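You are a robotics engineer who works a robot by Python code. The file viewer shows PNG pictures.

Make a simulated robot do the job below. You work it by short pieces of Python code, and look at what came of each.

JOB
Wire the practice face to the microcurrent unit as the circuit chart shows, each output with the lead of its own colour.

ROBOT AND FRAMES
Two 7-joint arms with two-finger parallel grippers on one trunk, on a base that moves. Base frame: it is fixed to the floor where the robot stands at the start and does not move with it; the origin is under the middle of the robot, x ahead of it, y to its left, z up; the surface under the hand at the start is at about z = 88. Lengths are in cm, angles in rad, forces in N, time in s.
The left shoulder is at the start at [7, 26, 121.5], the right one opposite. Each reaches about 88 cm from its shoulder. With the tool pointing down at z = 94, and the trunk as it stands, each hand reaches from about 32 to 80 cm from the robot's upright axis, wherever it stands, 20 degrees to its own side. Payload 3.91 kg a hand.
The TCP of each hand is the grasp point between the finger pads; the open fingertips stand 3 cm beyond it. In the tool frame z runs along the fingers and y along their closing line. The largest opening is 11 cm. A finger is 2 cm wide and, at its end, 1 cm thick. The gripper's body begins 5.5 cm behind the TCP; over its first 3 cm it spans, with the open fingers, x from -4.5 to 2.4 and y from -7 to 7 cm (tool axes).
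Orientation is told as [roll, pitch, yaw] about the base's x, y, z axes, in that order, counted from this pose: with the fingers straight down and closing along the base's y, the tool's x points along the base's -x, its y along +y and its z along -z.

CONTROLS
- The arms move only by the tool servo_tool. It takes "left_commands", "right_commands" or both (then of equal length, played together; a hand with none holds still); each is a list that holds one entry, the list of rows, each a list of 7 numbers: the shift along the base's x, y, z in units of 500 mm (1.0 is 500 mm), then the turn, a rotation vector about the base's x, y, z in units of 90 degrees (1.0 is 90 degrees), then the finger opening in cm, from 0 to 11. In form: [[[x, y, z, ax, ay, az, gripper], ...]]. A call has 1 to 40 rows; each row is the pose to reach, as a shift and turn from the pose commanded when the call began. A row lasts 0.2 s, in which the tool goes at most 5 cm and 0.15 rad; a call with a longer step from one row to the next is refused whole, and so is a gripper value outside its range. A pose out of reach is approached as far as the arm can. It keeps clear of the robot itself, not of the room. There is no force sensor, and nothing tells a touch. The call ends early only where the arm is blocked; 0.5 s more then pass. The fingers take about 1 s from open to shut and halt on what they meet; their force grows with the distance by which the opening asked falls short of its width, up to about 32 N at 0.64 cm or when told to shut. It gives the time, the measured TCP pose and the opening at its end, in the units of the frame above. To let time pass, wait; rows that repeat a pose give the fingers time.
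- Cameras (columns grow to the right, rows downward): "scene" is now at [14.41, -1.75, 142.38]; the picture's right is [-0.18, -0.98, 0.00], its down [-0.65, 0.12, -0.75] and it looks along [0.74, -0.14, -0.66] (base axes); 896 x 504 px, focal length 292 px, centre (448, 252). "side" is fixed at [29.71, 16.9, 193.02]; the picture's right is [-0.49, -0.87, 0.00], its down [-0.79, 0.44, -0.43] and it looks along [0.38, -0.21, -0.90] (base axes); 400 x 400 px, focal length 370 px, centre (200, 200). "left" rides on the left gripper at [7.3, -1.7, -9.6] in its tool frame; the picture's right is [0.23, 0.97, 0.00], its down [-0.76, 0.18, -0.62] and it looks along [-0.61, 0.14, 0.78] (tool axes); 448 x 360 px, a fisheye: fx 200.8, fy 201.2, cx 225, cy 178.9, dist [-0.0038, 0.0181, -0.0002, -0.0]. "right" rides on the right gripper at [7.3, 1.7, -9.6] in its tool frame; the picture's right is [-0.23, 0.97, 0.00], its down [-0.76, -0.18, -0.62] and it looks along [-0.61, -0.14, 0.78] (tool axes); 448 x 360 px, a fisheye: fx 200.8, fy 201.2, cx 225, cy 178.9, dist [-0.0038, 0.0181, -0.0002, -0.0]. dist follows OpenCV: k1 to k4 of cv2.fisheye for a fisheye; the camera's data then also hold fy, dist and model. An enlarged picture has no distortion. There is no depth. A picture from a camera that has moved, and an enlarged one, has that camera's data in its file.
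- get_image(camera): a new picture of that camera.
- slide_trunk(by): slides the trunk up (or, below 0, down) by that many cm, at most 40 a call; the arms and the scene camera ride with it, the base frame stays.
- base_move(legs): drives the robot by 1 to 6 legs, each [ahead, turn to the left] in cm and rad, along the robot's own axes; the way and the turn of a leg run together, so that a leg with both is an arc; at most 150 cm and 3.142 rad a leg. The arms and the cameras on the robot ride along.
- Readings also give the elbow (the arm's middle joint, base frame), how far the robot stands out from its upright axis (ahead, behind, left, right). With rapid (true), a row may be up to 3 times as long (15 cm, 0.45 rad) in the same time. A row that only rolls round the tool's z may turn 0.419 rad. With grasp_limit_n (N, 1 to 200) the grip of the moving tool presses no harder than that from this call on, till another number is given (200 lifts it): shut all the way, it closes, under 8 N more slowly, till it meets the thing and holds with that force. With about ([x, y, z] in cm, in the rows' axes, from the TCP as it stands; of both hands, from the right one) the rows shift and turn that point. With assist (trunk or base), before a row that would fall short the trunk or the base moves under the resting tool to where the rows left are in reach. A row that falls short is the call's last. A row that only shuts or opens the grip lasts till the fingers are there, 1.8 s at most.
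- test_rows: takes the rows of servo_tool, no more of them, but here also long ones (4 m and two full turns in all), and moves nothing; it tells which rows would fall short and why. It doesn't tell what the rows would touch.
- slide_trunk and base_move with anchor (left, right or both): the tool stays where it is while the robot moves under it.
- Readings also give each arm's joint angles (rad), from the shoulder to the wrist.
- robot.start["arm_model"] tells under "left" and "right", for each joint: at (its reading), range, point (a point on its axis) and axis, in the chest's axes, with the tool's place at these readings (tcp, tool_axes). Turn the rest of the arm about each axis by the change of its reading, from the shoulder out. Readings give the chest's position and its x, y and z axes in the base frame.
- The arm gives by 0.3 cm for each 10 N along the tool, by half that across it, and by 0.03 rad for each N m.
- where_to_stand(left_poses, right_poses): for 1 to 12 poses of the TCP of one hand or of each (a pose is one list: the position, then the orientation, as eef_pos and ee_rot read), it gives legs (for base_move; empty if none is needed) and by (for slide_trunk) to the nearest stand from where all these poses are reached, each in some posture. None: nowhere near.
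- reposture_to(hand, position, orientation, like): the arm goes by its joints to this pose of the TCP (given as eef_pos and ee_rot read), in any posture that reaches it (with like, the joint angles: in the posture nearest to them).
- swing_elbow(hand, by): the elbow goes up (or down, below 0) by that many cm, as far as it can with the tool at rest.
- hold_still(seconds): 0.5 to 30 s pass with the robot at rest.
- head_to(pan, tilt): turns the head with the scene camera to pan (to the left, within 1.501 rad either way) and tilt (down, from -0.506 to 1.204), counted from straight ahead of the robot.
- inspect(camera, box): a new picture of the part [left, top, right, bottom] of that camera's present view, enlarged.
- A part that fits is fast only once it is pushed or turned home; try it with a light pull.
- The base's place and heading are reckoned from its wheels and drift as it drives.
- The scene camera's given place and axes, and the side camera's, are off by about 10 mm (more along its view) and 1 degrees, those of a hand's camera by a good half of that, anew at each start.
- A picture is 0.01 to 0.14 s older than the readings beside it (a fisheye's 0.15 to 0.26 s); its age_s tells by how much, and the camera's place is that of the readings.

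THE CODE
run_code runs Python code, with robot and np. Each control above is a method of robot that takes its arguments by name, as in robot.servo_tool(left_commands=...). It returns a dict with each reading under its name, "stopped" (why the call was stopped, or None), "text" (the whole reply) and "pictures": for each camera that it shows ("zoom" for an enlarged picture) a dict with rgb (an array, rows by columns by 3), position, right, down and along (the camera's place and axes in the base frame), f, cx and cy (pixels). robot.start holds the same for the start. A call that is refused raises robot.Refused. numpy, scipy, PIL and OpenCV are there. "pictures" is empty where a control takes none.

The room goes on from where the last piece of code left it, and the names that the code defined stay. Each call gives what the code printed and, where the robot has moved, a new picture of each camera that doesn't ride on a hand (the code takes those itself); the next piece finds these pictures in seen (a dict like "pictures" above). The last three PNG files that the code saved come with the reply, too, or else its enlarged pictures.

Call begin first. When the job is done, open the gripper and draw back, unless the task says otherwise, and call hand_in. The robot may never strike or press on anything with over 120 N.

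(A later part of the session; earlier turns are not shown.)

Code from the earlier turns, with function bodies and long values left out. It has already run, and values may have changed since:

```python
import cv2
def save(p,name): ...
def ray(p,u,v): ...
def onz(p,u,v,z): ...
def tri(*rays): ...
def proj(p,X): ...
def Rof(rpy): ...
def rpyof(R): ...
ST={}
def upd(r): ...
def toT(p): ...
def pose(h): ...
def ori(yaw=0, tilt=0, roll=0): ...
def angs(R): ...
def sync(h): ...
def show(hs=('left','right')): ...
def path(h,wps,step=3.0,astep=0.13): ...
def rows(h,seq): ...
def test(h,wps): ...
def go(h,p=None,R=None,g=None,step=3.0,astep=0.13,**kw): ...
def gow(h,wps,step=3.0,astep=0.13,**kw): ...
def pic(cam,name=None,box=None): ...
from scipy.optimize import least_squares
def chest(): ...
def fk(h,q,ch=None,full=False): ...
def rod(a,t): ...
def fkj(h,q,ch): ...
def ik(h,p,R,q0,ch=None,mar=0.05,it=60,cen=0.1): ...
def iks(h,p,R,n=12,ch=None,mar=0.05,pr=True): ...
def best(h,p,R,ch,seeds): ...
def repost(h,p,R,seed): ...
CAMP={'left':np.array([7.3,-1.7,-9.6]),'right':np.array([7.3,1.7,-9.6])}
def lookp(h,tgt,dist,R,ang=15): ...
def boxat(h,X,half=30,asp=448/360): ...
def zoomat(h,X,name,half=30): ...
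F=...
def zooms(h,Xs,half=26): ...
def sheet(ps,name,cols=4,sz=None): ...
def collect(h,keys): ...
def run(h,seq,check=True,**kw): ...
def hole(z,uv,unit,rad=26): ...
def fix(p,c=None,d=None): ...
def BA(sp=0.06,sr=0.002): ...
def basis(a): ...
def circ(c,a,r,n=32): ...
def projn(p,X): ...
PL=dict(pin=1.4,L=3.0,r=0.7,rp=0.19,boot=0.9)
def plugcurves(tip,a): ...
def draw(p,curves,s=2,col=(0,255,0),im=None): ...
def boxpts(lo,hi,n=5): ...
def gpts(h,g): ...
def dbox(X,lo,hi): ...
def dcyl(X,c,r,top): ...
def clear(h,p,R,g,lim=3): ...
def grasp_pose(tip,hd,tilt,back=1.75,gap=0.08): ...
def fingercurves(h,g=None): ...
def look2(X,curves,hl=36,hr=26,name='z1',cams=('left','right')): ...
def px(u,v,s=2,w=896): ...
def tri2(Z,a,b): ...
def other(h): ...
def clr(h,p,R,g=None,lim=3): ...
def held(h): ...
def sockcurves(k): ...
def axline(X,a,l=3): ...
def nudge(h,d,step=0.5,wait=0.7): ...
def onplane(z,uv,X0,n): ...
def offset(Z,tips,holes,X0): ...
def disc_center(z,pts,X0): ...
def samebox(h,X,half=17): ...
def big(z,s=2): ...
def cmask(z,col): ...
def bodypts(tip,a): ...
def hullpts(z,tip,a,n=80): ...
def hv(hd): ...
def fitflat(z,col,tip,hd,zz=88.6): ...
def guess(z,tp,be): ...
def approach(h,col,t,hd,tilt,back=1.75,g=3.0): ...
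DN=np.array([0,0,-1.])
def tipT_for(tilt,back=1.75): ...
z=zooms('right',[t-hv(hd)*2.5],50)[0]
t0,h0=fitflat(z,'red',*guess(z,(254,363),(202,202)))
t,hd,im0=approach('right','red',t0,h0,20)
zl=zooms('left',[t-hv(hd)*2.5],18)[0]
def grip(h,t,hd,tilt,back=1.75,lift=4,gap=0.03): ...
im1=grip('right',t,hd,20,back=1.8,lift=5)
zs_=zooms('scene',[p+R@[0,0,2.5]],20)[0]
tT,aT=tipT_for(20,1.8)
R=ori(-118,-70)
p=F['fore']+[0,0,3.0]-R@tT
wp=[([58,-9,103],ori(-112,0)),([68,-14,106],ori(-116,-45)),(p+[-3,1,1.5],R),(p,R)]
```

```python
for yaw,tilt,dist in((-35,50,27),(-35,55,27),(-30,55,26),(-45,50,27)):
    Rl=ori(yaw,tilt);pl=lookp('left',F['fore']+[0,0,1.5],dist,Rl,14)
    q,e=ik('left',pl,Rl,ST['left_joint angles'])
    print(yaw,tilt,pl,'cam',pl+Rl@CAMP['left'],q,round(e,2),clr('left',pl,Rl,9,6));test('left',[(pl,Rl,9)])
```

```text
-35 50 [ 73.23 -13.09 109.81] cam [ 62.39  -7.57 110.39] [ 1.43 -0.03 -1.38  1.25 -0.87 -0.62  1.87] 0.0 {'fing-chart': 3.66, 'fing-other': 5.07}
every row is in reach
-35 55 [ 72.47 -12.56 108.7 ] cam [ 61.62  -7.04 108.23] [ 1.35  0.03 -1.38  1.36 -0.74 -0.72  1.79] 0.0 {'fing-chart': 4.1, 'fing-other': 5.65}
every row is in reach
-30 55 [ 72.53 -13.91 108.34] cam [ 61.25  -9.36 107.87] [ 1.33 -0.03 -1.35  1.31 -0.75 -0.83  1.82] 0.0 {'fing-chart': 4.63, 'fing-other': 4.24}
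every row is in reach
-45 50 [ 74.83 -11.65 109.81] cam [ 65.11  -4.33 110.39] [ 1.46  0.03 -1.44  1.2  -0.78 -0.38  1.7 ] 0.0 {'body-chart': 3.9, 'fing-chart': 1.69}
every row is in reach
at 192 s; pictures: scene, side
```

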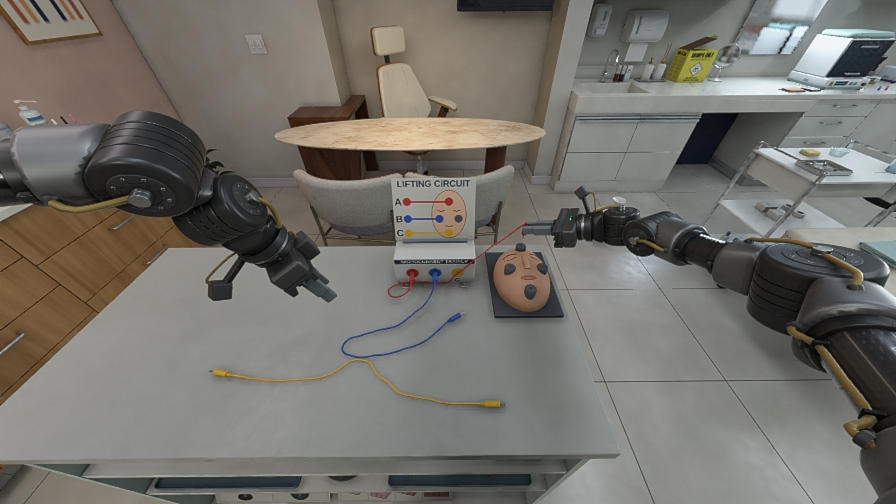

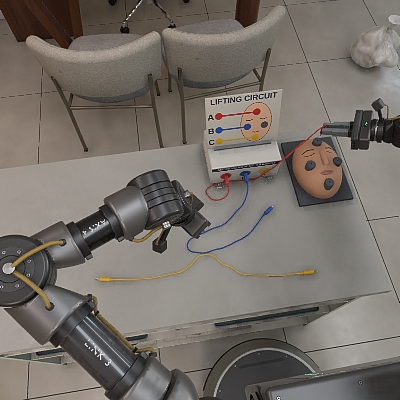

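```python
Rl=ori(-33,55);pl=lookp('left',F['fore']+[0,0,1.5],28,Rl,14)
gow('left',[([62,2,111],Rl,8),(pl,Rl,8)],step=2.5);upd(robot.hold_still(seconds=0.8));show()
Z=look2(F['fore']+[0,0,3.8],[],40,48)
```

```text
left [ 71.47 -12.33 109.01] [-33.17  55.     0.17] w 7.95 err [ 0.09  0.06 -0.05] [ 0.08 -0.06 -0.03] q [ 1.63  0.   -1.78  1.44 -0.65 -0.61  2.23] elb [ 50.42  23.36 130.24]
right [ 81.2  -23.75 104.12] [-118.37  -69.96   -0.4 ] w 1.01 err [ 0.13  0.02 -0.16] [0.03 0.14 0.  ] q [ 1.39  0.63 -1.83  0.96 -0.    0.7  -1.76] elb [ 44.65 -46.05 122.18]
t 196.3 chest z 128.81 stopped None
at 196 s; pictures: scene, side, z1.png
```

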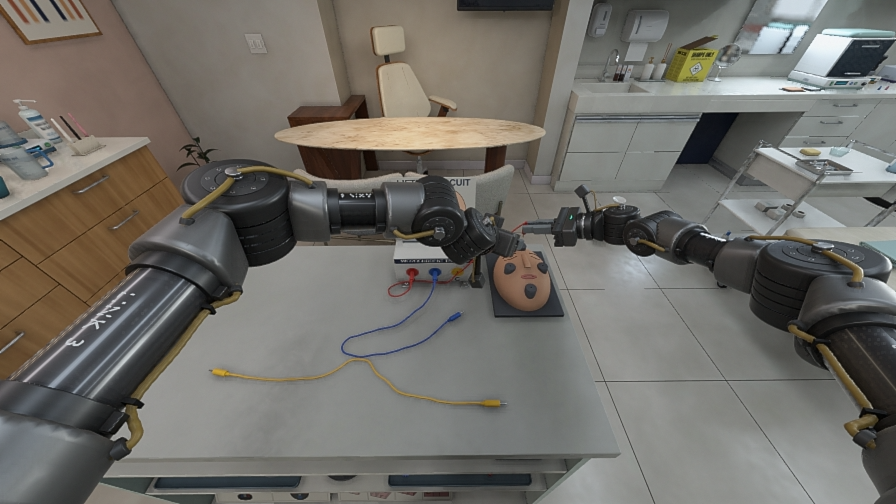

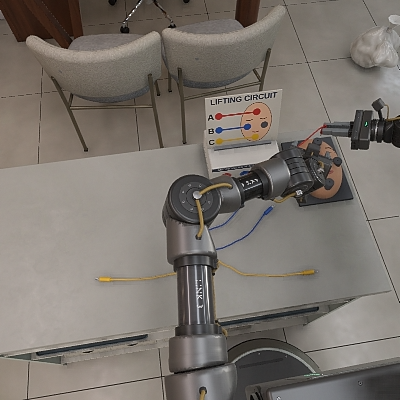

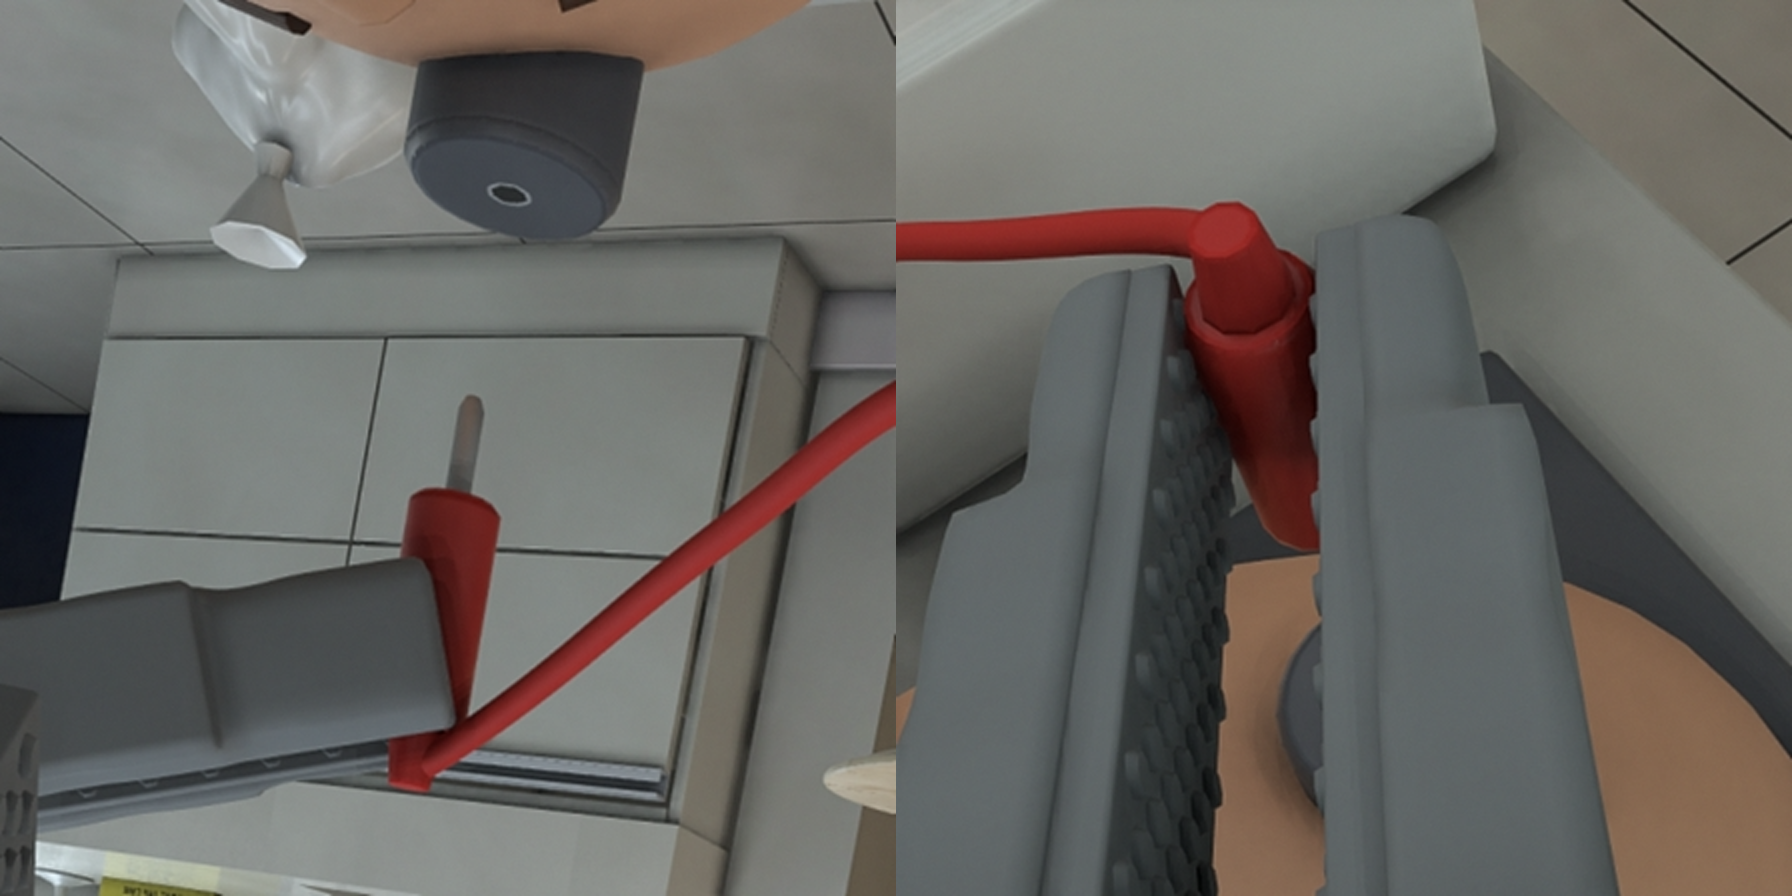

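```python
PL['boot']=0.8
def shiftcam(z,uv,X0):
    o,d=ray(z,*px(*uv));q=dict(z);w=X0-o;q['position']=o+(w-(w@d)*d);return q
be,e=tri(ray(Z[0],*px(409,784)),ray(Z[1],*px(1224,229)));print('boot end',be,e)
p,R=pose('right');print('in tool',R.T@(be-p))
tp=onplane(Z[0],px(472,395),be,R[:,1]);ax=(tp-be);print('tip',tp,'len',np.linalg.norm(ax),'axis',ax/np.linalg.norm(ax),'tool',R.T@(tp-p), R.T@ax/np.linalg.norm(ax))
ho=onz(Z[0],*px(509,193),F['fore'][2]);print('hole',ho,F['fore'])
ax/=np.linalg.norm(ax)
tp0=onplane(Z[0],px(472,395),be,R[:,1]);be0=onplane(Z[0],px(409,784),be,R[:,1]);a0=(tp0-be0)/np.linalg.norm(tp0-be0);print('left only',np.round(a0,3).tolist(),np.linalg.norm(tp0-be0))
sheet([draw(z,plugcurves(tp0,a0)+[circ(F['fore'],DN,0.27),circ(F['fore']+DN*0.1,DN,1.35),np.array([F['fore'],F['fore']+[0,0,9]])]+fingercurves('right')) for z in Z],'z1')
```

```text
boot end [ 82.38 -21.61 104.77] [0.05 0.05]
in tool [1.45 0.04 2.07]
tip [ 82.35 -21.63  99.62] len 5.152226716458239 axis [-0.01 -0.01 -1.  ] tool [-3.4   0.04  3.8 ] [-0.94  0.    0.34]
hole [ 82.18 -21.5   97.05] [ 82.27 -21.49  97.05]
left only [-0.009, -0.012, -1.0] 5.189794633576908
at 196 s; pictures: z1.png
```

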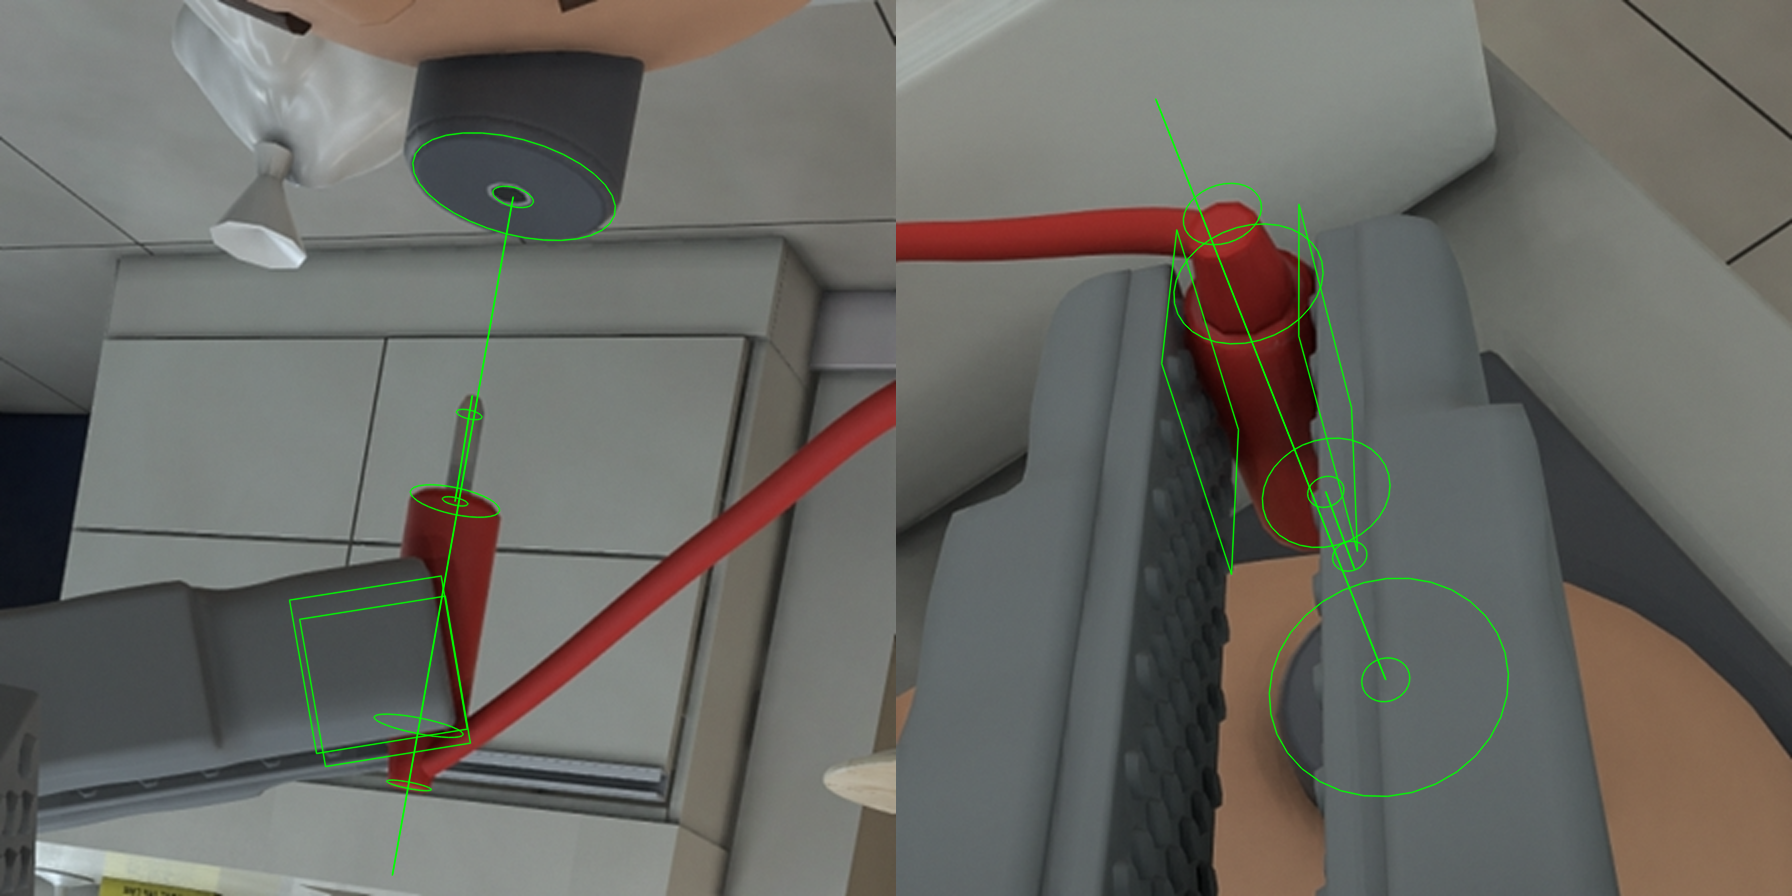

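```python
nudge('right',[-0.03,0.03,-2.05],step=0.5)
X=F['fore']+[0,0,1.0]
Za=[fix(zooms('left',[X],18)[0]),fix(zooms('right',[X+[0,0,0.5]],30)[0])]
Rl2=ori(0,52);pl2=lookp('left',F['fore']+[0,0,1.5],29,Rl2,14);print(pl2,clr('left',pl2,Rl2,8,6));test('left',[(pl2,Rl2)])
sheet([big(z) for z in Za],'z1')
```

```text
right [ 81.11 -23.75 102.13] [-118.37  -69.96   -0.4 ] w 1.01 err [ 0.08 -0.01 -0.1 ] [0.03 0.14 0.  ] q [ 1.35  0.61 -1.82  0.92  0.02  0.72 -1.77] elb [ 44.51 -45.19 120.75]
t 198.5 chest z 128.81 stopped None
[ 67.83 -19.79 110.19] {'fing-other': 2.55}
left hand would fall short: row 2 (row 2: the arm would meet the robot's body; short by 0.4 cm and 0.035 rad; no clear posture reaches the last pose from here; it does with the tool turned by [-0.157, 0.052, -0.209] rad about the base axes; with assist the robot looks for a place from which the rows are in reach)
at 199 s; pictures: scene, side, z1.png
```

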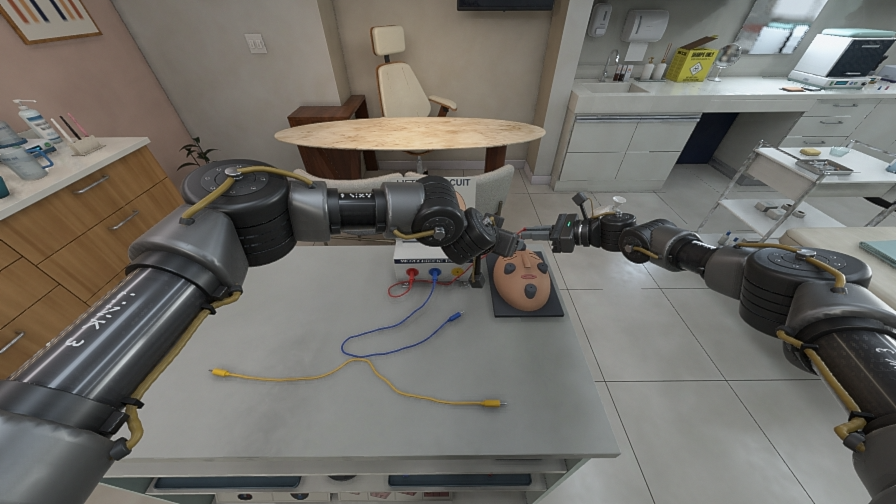

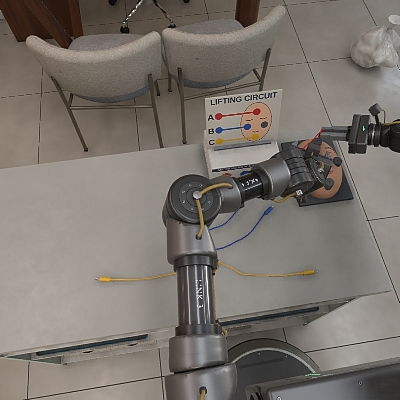

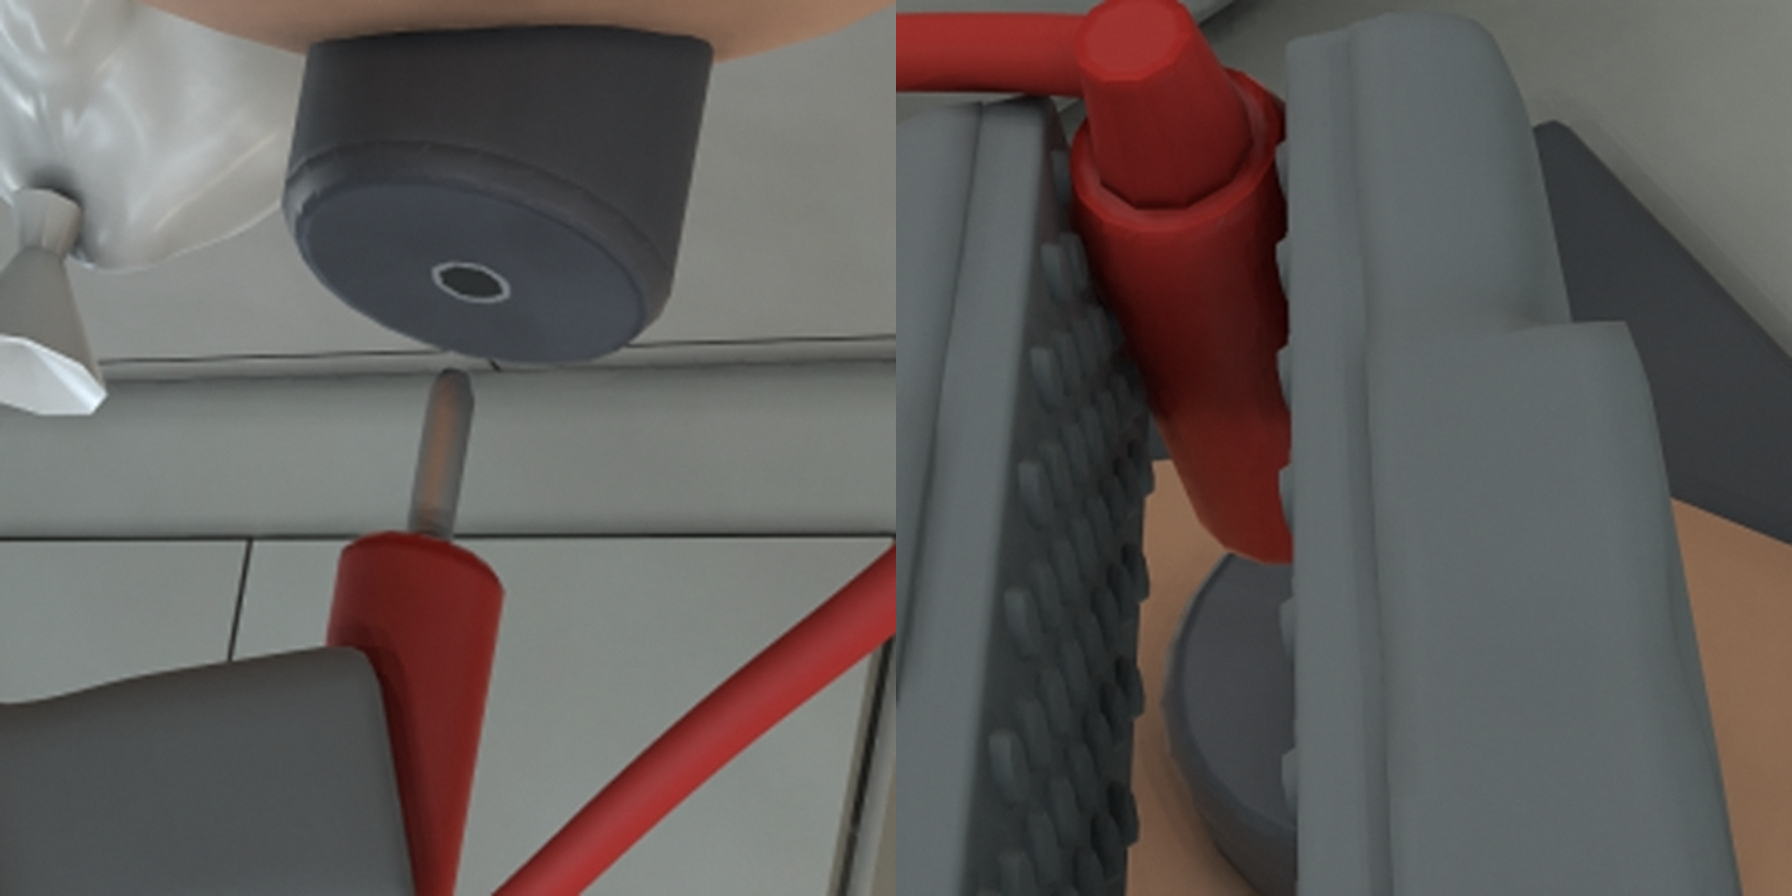

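```python
def P2(z,X): return (projn(z,np.atleast_2d(X))+.5)*2-.5
def dpoly(pts,poly):
    c=poly.astype(np.float32).reshape(-1,1,2);out=[]
    A=poly;B=np.roll(poly,-1,0)
    for p in np.array(pts,float):
        t=np.clip(((p-A)*(B-A)).sum(1)/(((B-A)**2).sum(1)+1e-9),0,1);d=np.linalg.norm(A+(B-A)*t[:,None]-p,axis=1).min()
        out.append(d*(-1 if cv2.pointPolygonTest(c,(float(p[0]),float(p[1])),False)>0 else 1))
    return np.array(out)
def hull2(z,X):
    uv=P2(z,X);return uv[cv2.convexHull(uv.astype(np.float32),returnPoints=False)[:,0]]
X0=F['fore'];zl=shiftcam(Za[0],(471,282),X0)
rimL=[(306,228),(330,195),(400,183),(500,197),(590,240),(640,295),(620,350),(540,362),(430,345),(340,290)]
print('rim r',np.array([np.linalg.norm(onz(zl,*px(*x),X0[2])-X0) for x in rimL]))
RT=1.33
def facefit(zl,zr,X0,hole_l,tip_l,boot_r,body_r,rim_r,ax,RT=1.33,dz=0.03):
    zl=shiftcam(zl,hole_l,X0);m=lambda P:[(u%896,v%896) for u,v in P]
    def cam(x):
        q=dict(zr);q['position']=zr['position']+x[3:6];return q
    def f(x):
        t=X0+x[:3];q=cam(x)
        return np.r_[(P2(zl,t)[0]-tip_l)/2,(P2(q,t-ax*5.2)[0]-m([boot_r])[0])/3,dpoly(m(body_r),hull2(q,bodypts(t,ax)))/3,dpoly(m(rim_r),P2(q,circ(X0+DN*dz,DN,RT,64)))/3,x[3:6]/0.3]
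    s=least_squares(f,[0,0,0.5,0,0,0],x_scale=0.1,diff_step=None);x=s.x;sd=np.sqrt(np.diag(np.linalg.inv(s.jac.T@s.jac)))
    print('tip-hole',np.round(x[:3],3).tolist(),'sd',sd[:3],'cam shift',x[3:],'res',s.fun)
    sheet([draw(z,plugcurves(X0+x[:3],ax)+[circ(X0,DN,0.28),circ(X0+DN*dz,DN,RT)]) for z in(zl,cam(x))],'z1');return x[:3]
d=facefit(Za[0],Za[1],X0,(471,282),(454,372),(1128,38),[(1075,205),(1120,330),(1168,452),(1200,520),(1240,553),(1285,563),(1283,112),(1250,78)],[(1232,553),(1197,603),(1181,660),(1181,700),(1200,755),(1240,800),(1290,832)],a0)
```

```text
rim r [1.24 1.31 1.33 1.36 1.32 1.3  1.27 1.18 1.21 1.15]
tip-hole [-0.108, 0.05, 0.704] sd [0.01 0.01 0.01] cam shift [-0.19 -0.04  0.37] res [-0.71 -0.59  1.26  0.11 -3.12 -0.51  1.09  0.72  0.52  1.28 -1.29  0.91  0.03  0.32  0.17  0.23 -0.2  -1.01 -0.23 -0.64 -0.12  1.24]
at 199 s; pictures: z1.png
```

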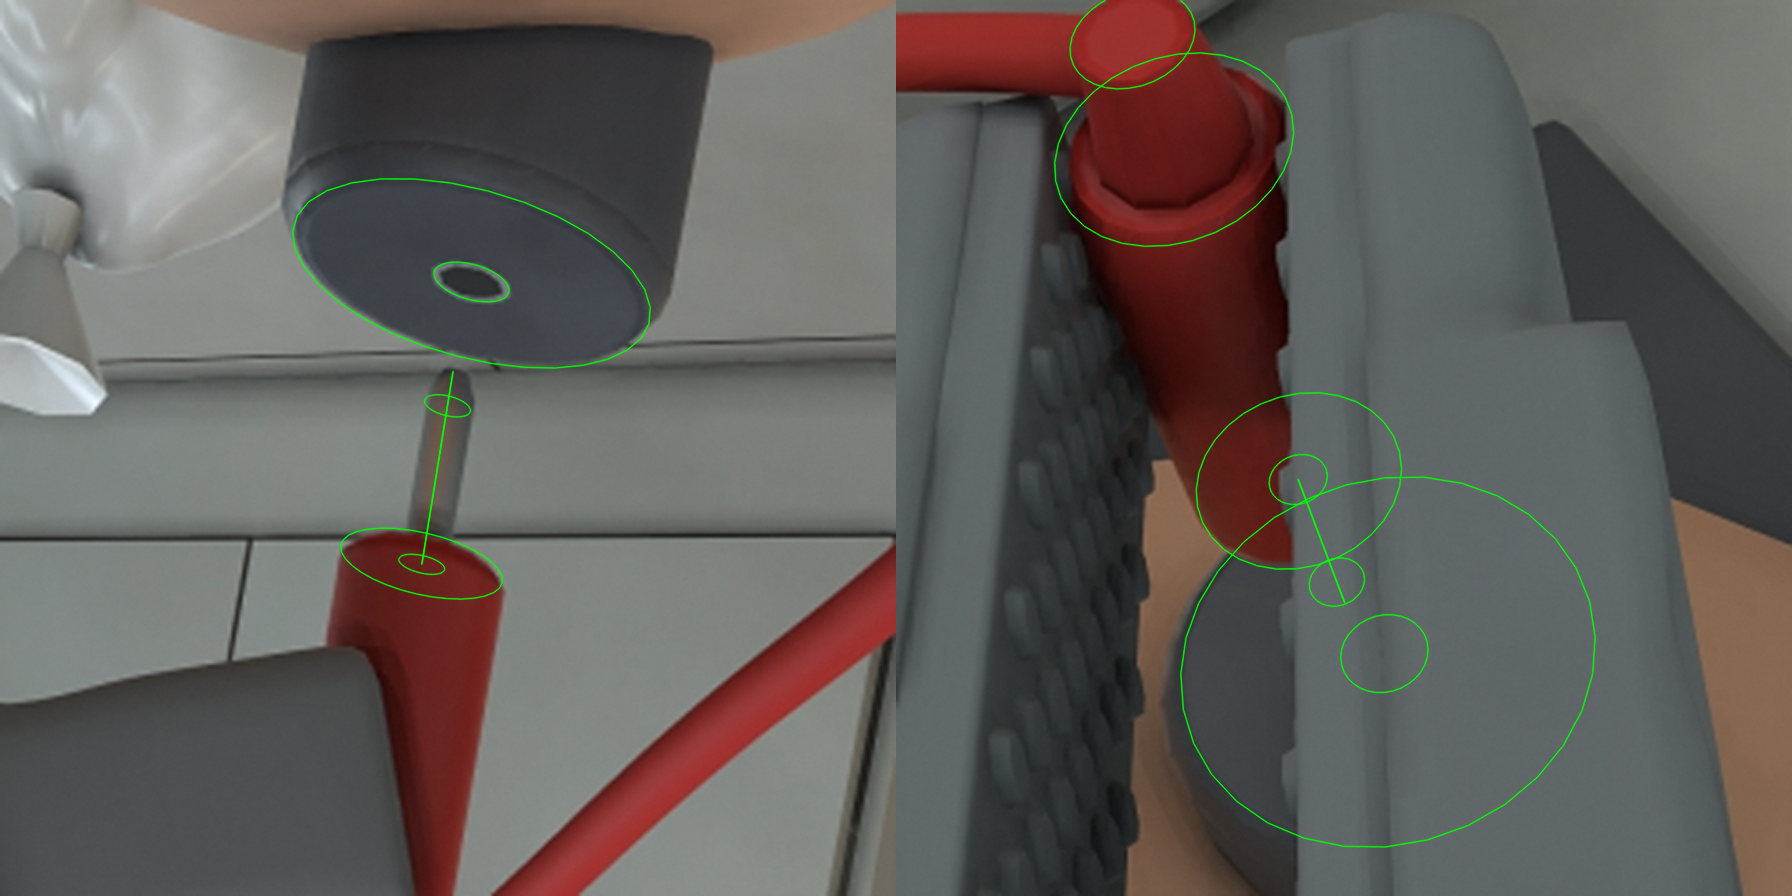

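```python
d=facefit(Za[0],Za[1],X0,(471,282),(454,372),(1128,38),[(1075,205),(1168,452),(1200,520),(1240,553),(1285,563),(1283,112),(1250,78)],[(1232,553),(1197,603),(1181,660),(1181,700),(1200,755),(1240,800),(1290,832)],a0,RT=1.28,dz=0.03)
nudge('right',[-d[0],-d[1],-(d[2]-0.2)],step=0.25)
bxl=samebox('left',F['fore']+[0,0,1.0]);bxr=samebox('right',F['fore']+[0,0,1.5],30)
Za=[fix(pic('left',None,bxl)),fix(pic('right',None,bxr))];sheet([big(z) for z in Za],'z1')
```

```text
tip-hole [-0.062, 0.027, 0.684] sd [0.01 0.01 0.01] cam shift [-0.14 -0.03  0.31] res [-0.33 -0.33  1.19 -0.01 -3.29  0.93  0.51  0.12  0.82 -1.4   0.82  0.53  0.37 -0.13 -0.11 -0.41 -0.7   0.67 -0.46 -0.09  1.04]
right [ 81.08 -23.74 101.66] [-118.49  -69.96   -0.4 ] w 1.01 err [-0.01  0.03 -0.08] [ 0.03  0.14 -0.11] q [ 1.34  0.61 -1.82  0.9   0.02  0.73 -1.78] elb [ 44.38 -45.13 120.45]
t 199.9 chest z 128.81 stopped None
at 200 s; pictures: scene, side, z1.png
```

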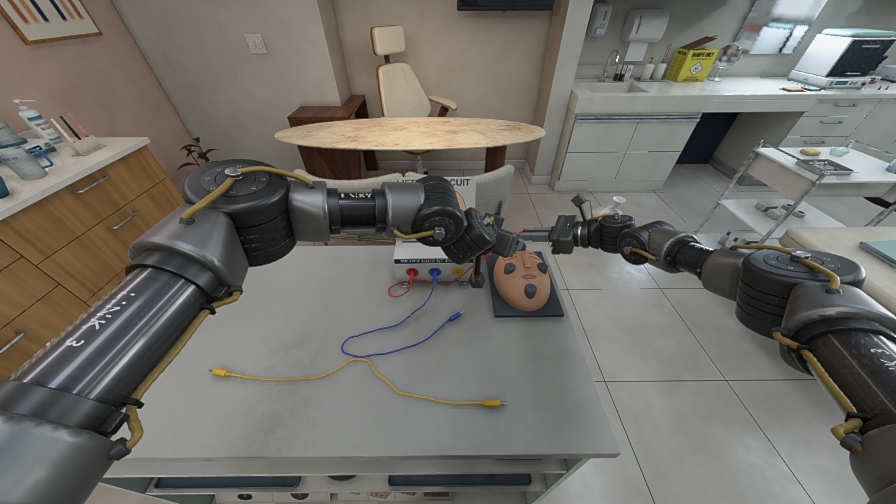

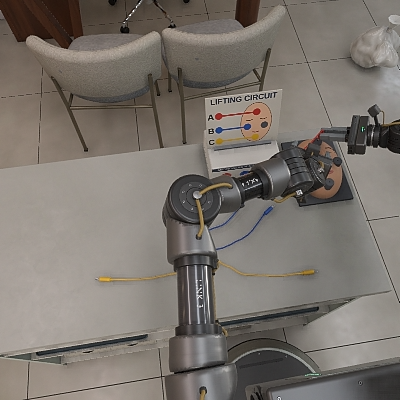

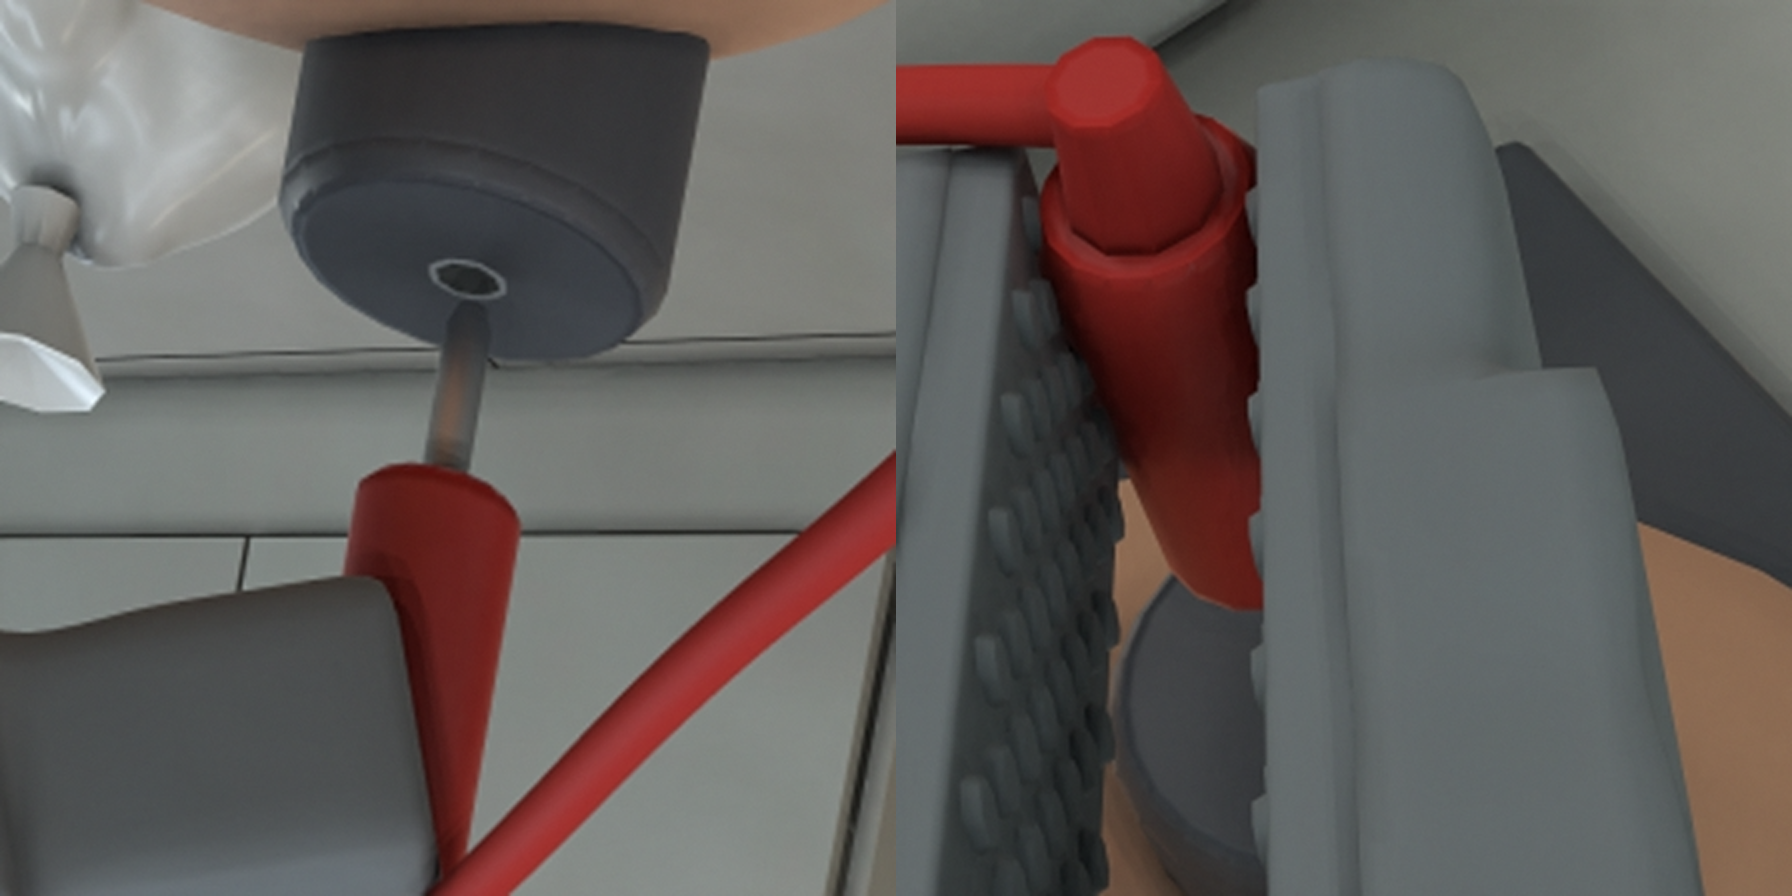

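```python
d=facefit(Za[0],Za[1],X0,(467,279),(470,304),(1099,85),[(1046,252),(1139,499),(1171,567),(1211,600),(1256,610),(1254,159),(1221,125)],[(1178,577),(1143,620),(1125,680),(1128,725),(1150,775),(1195,820),(1255,850)],a0,RT=1.28,dz=0.03)
nudge('right',[-d[0]*0.8,-d[1]*0.8,0],wait=0.5)
nudge('right',[0,0,-0.8],step=0.12)
Za=[fix(pic('left',None,bxl)),fix(pic('right',None,bxr))];sheet([big(z) for z in Za],'z1')
```

```text
tip-hole [-0.014, 0.056, 0.183] sd [0.01 0.01 0.01] cam shift [ 0.07 -0.17  0.42] res [-0.81 -0.65  1.15  0.04 -3.17  1.01  0.64  0.54  1.36 -1.17  0.99 -1.11  0.62  0.96  0.48 -0.44 -1.24 -0.59  0.22 -0.56  1.39]
right [ 81.09 -23.73 101.66] [-118.37  -69.96   -0.4 ] w 1.01 err [-0.01  0.07 -0.08] [0.03 0.14 0.  ] q [ 1.34  0.61 -1.82  0.9   0.02  0.73 -1.78] elb [ 44.38 -45.13 120.45]
t 200.7 chest z 128.81 stopped None
right [ 81.15 -23.8  101.03] [-118.26  -70.24   -0.29] w 1.01 err [0.05 0.01 0.09] [ 0.26 -0.03  0.01] q [ 1.32  0.6  -1.82  0.88  0.03  0.74 -1.78] elb [ 44.65 -44.57 119.85]
t 203.0 chest z 128.81 stopped None
at 203 s; pictures: scene, side, z1.png
```

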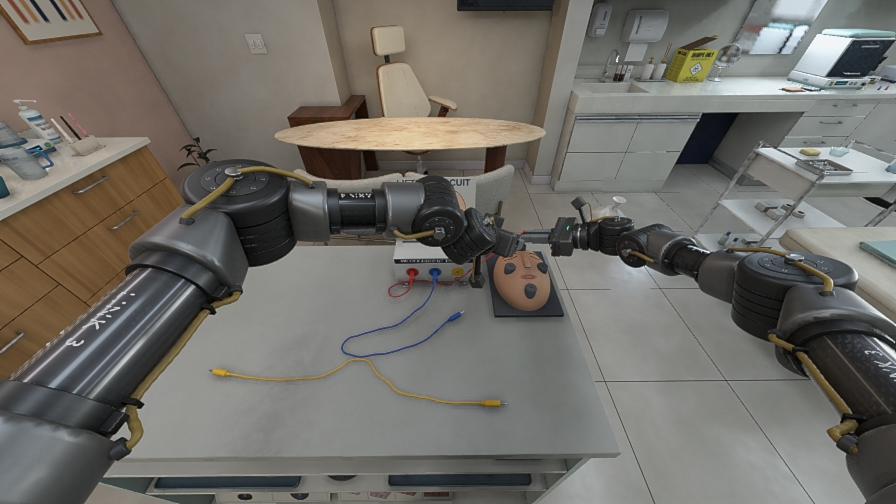

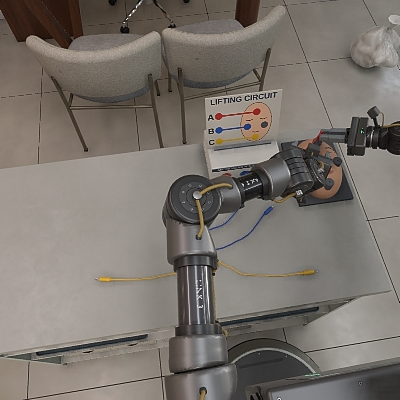

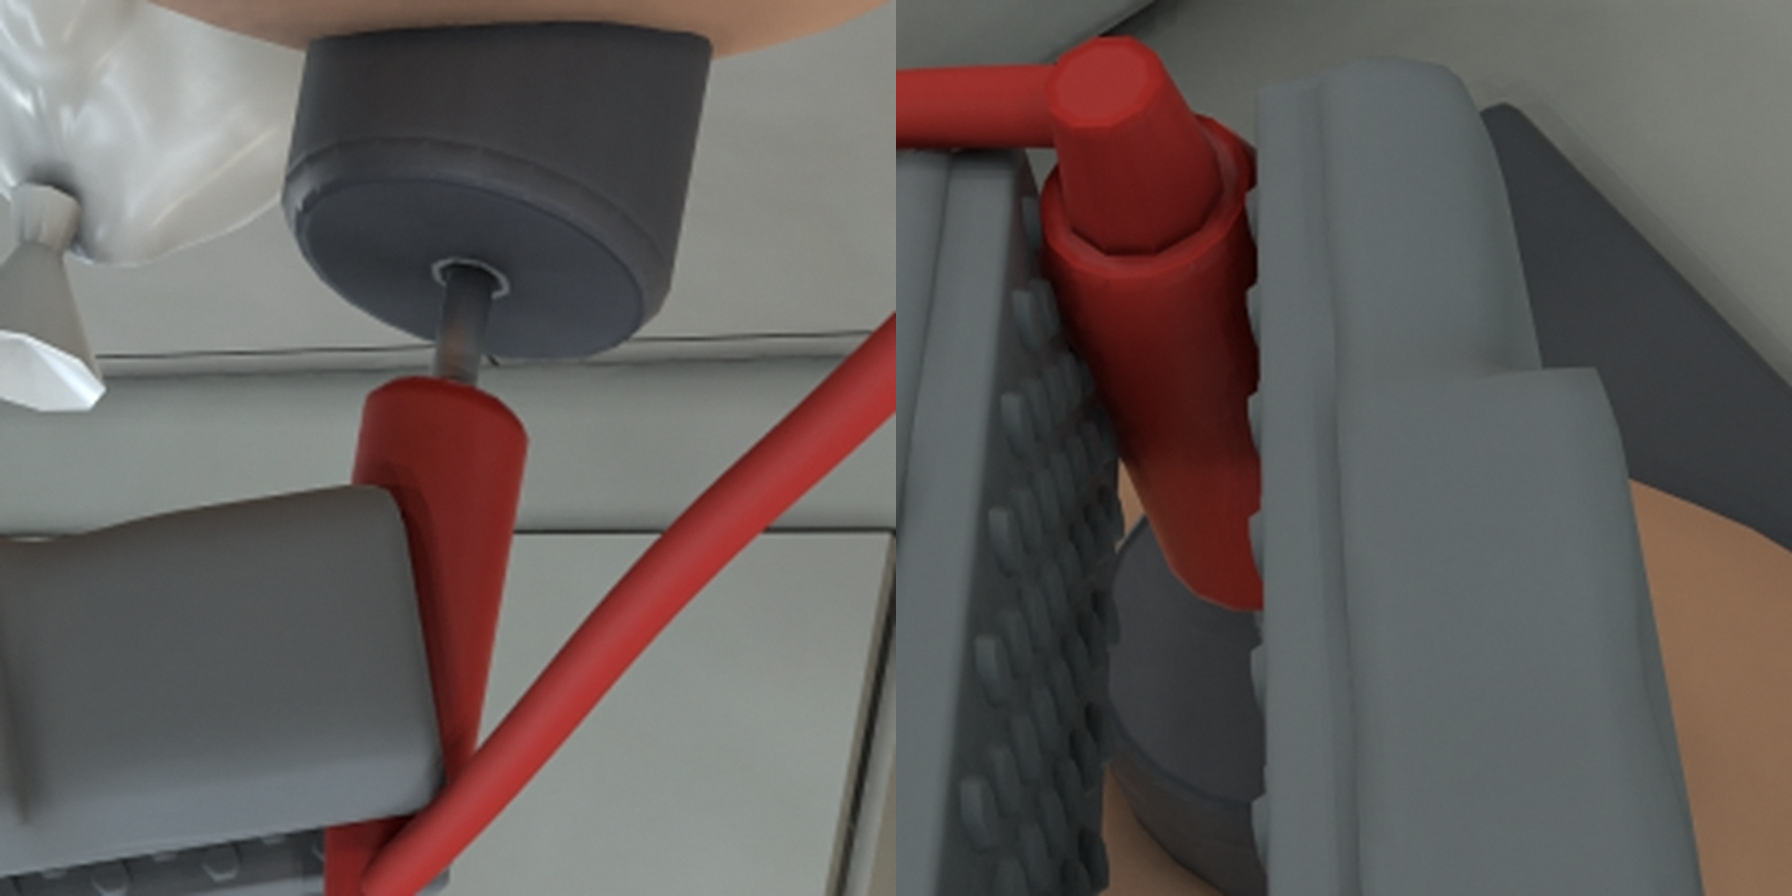

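```python
nudge('right',[0,0,-1.05],step=0.15)
za=pic('left',None,bxl);s=pic('scene',None,[490,205,600,290]);sheet([big(za),s['rgb']],'z1')
```

```text
right [ 81.11 -23.79 100.53] [-117.46  -70.76    0.57] w 1.01 err [0.   0.01 0.64] [ 0.58 -0.52  0.  ] q [ 1.3   0.59 -1.81  0.85  0.05  0.75 -1.79] elb [ 44.56 -43.94 119.19]
t 205.4 chest z 128.65 stopped None
at 205 s; pictures: scene, side, z1.png
```

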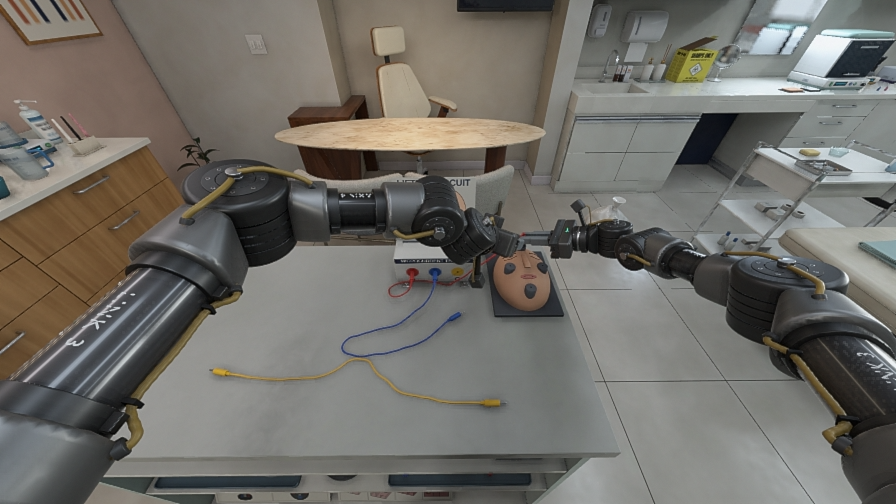

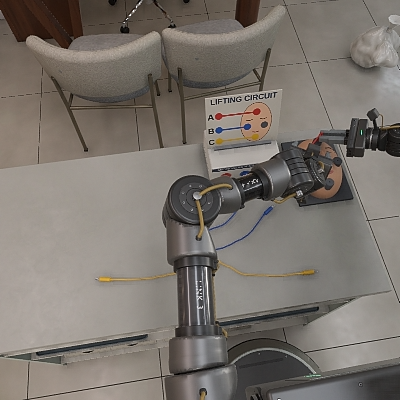

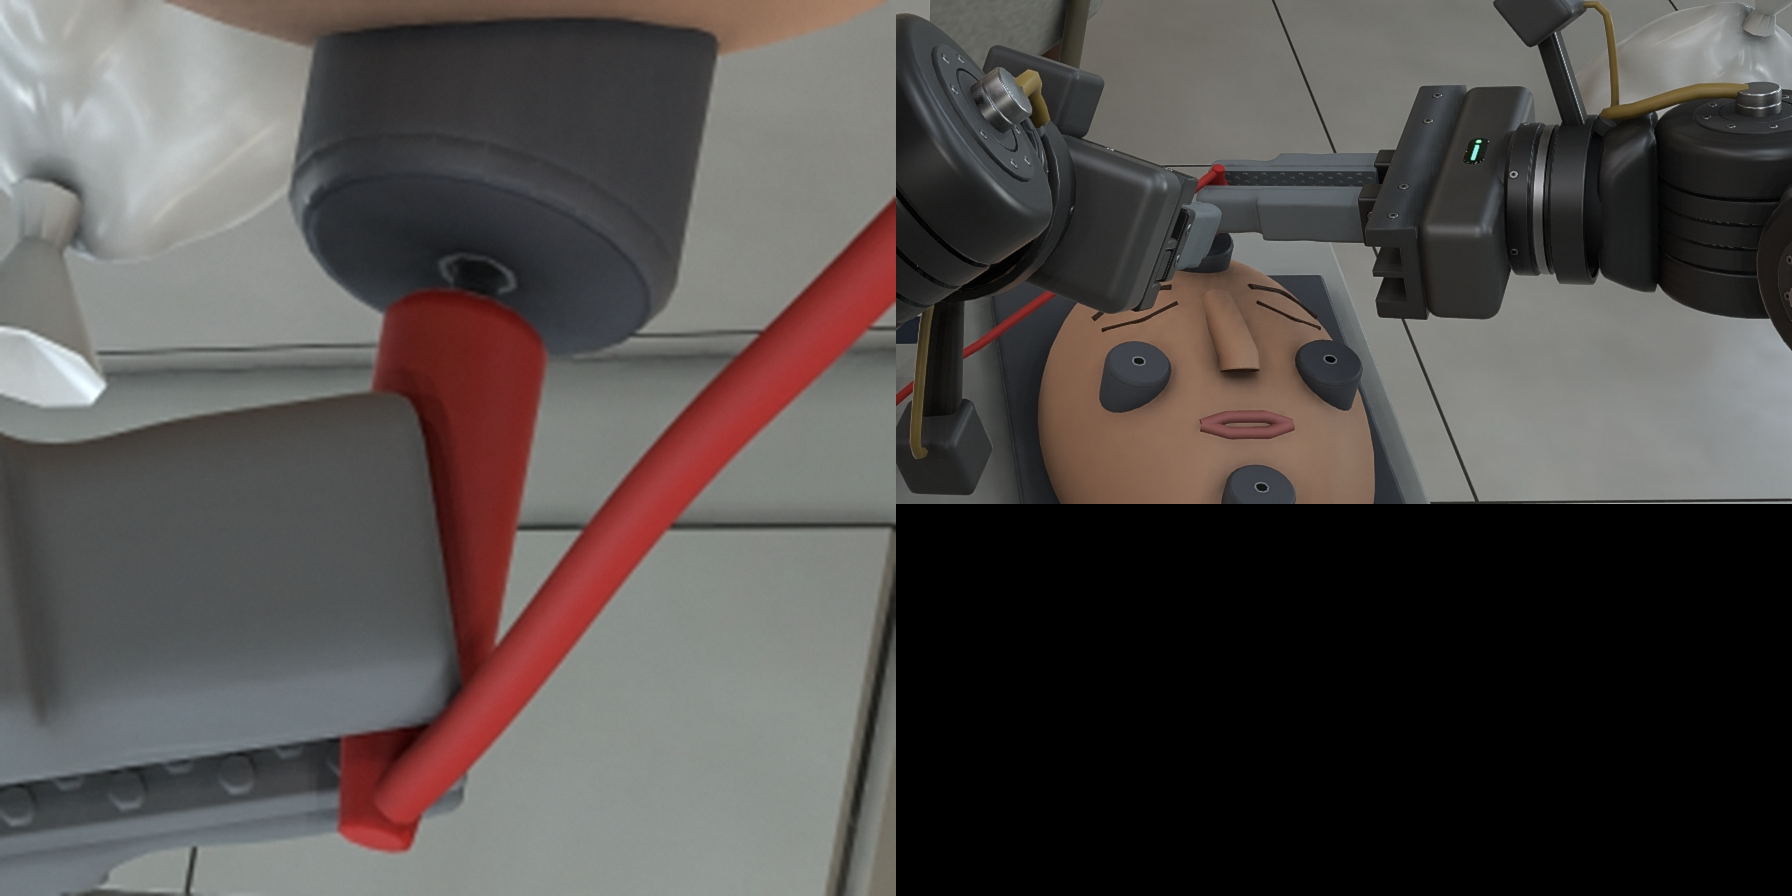

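```python
nudge('right',[0,0,-0.2],step=0.1)
za=pic('left',None,bxl)
nudge('right',[0,0,-0.15],step=0.1)
zb=pic('left',None,bxl);sheet([big(za),big(zb)],'z1')
```

```text
right [ 81.11 -23.89 100.15] [-117.91  -70.53    0.06] w 1.01 err [ 0.   -0.08  0.46] [ 0.46 -0.27  0.03] q [ 1.3   0.58 -1.81  0.83  0.05  0.76 -1.79] elb [ 44.81 -44.22 118.77]
t 206.8 chest z 128.65 stopped None
right [ 81.11 -23.92 100.09] [-117.51  -70.65    0.34] w 1.01 err [ 0.   -0.11  0.55] [ 0.52 -0.4   0.16] q [ 1.29  0.58 -1.81  0.84  0.05  0.76 -1.79] elb [ 44.81 -44.22 118.77]
t 208.1 chest z 128.65 stopped None
at 208 s; pictures: scene, side, z1.png
```

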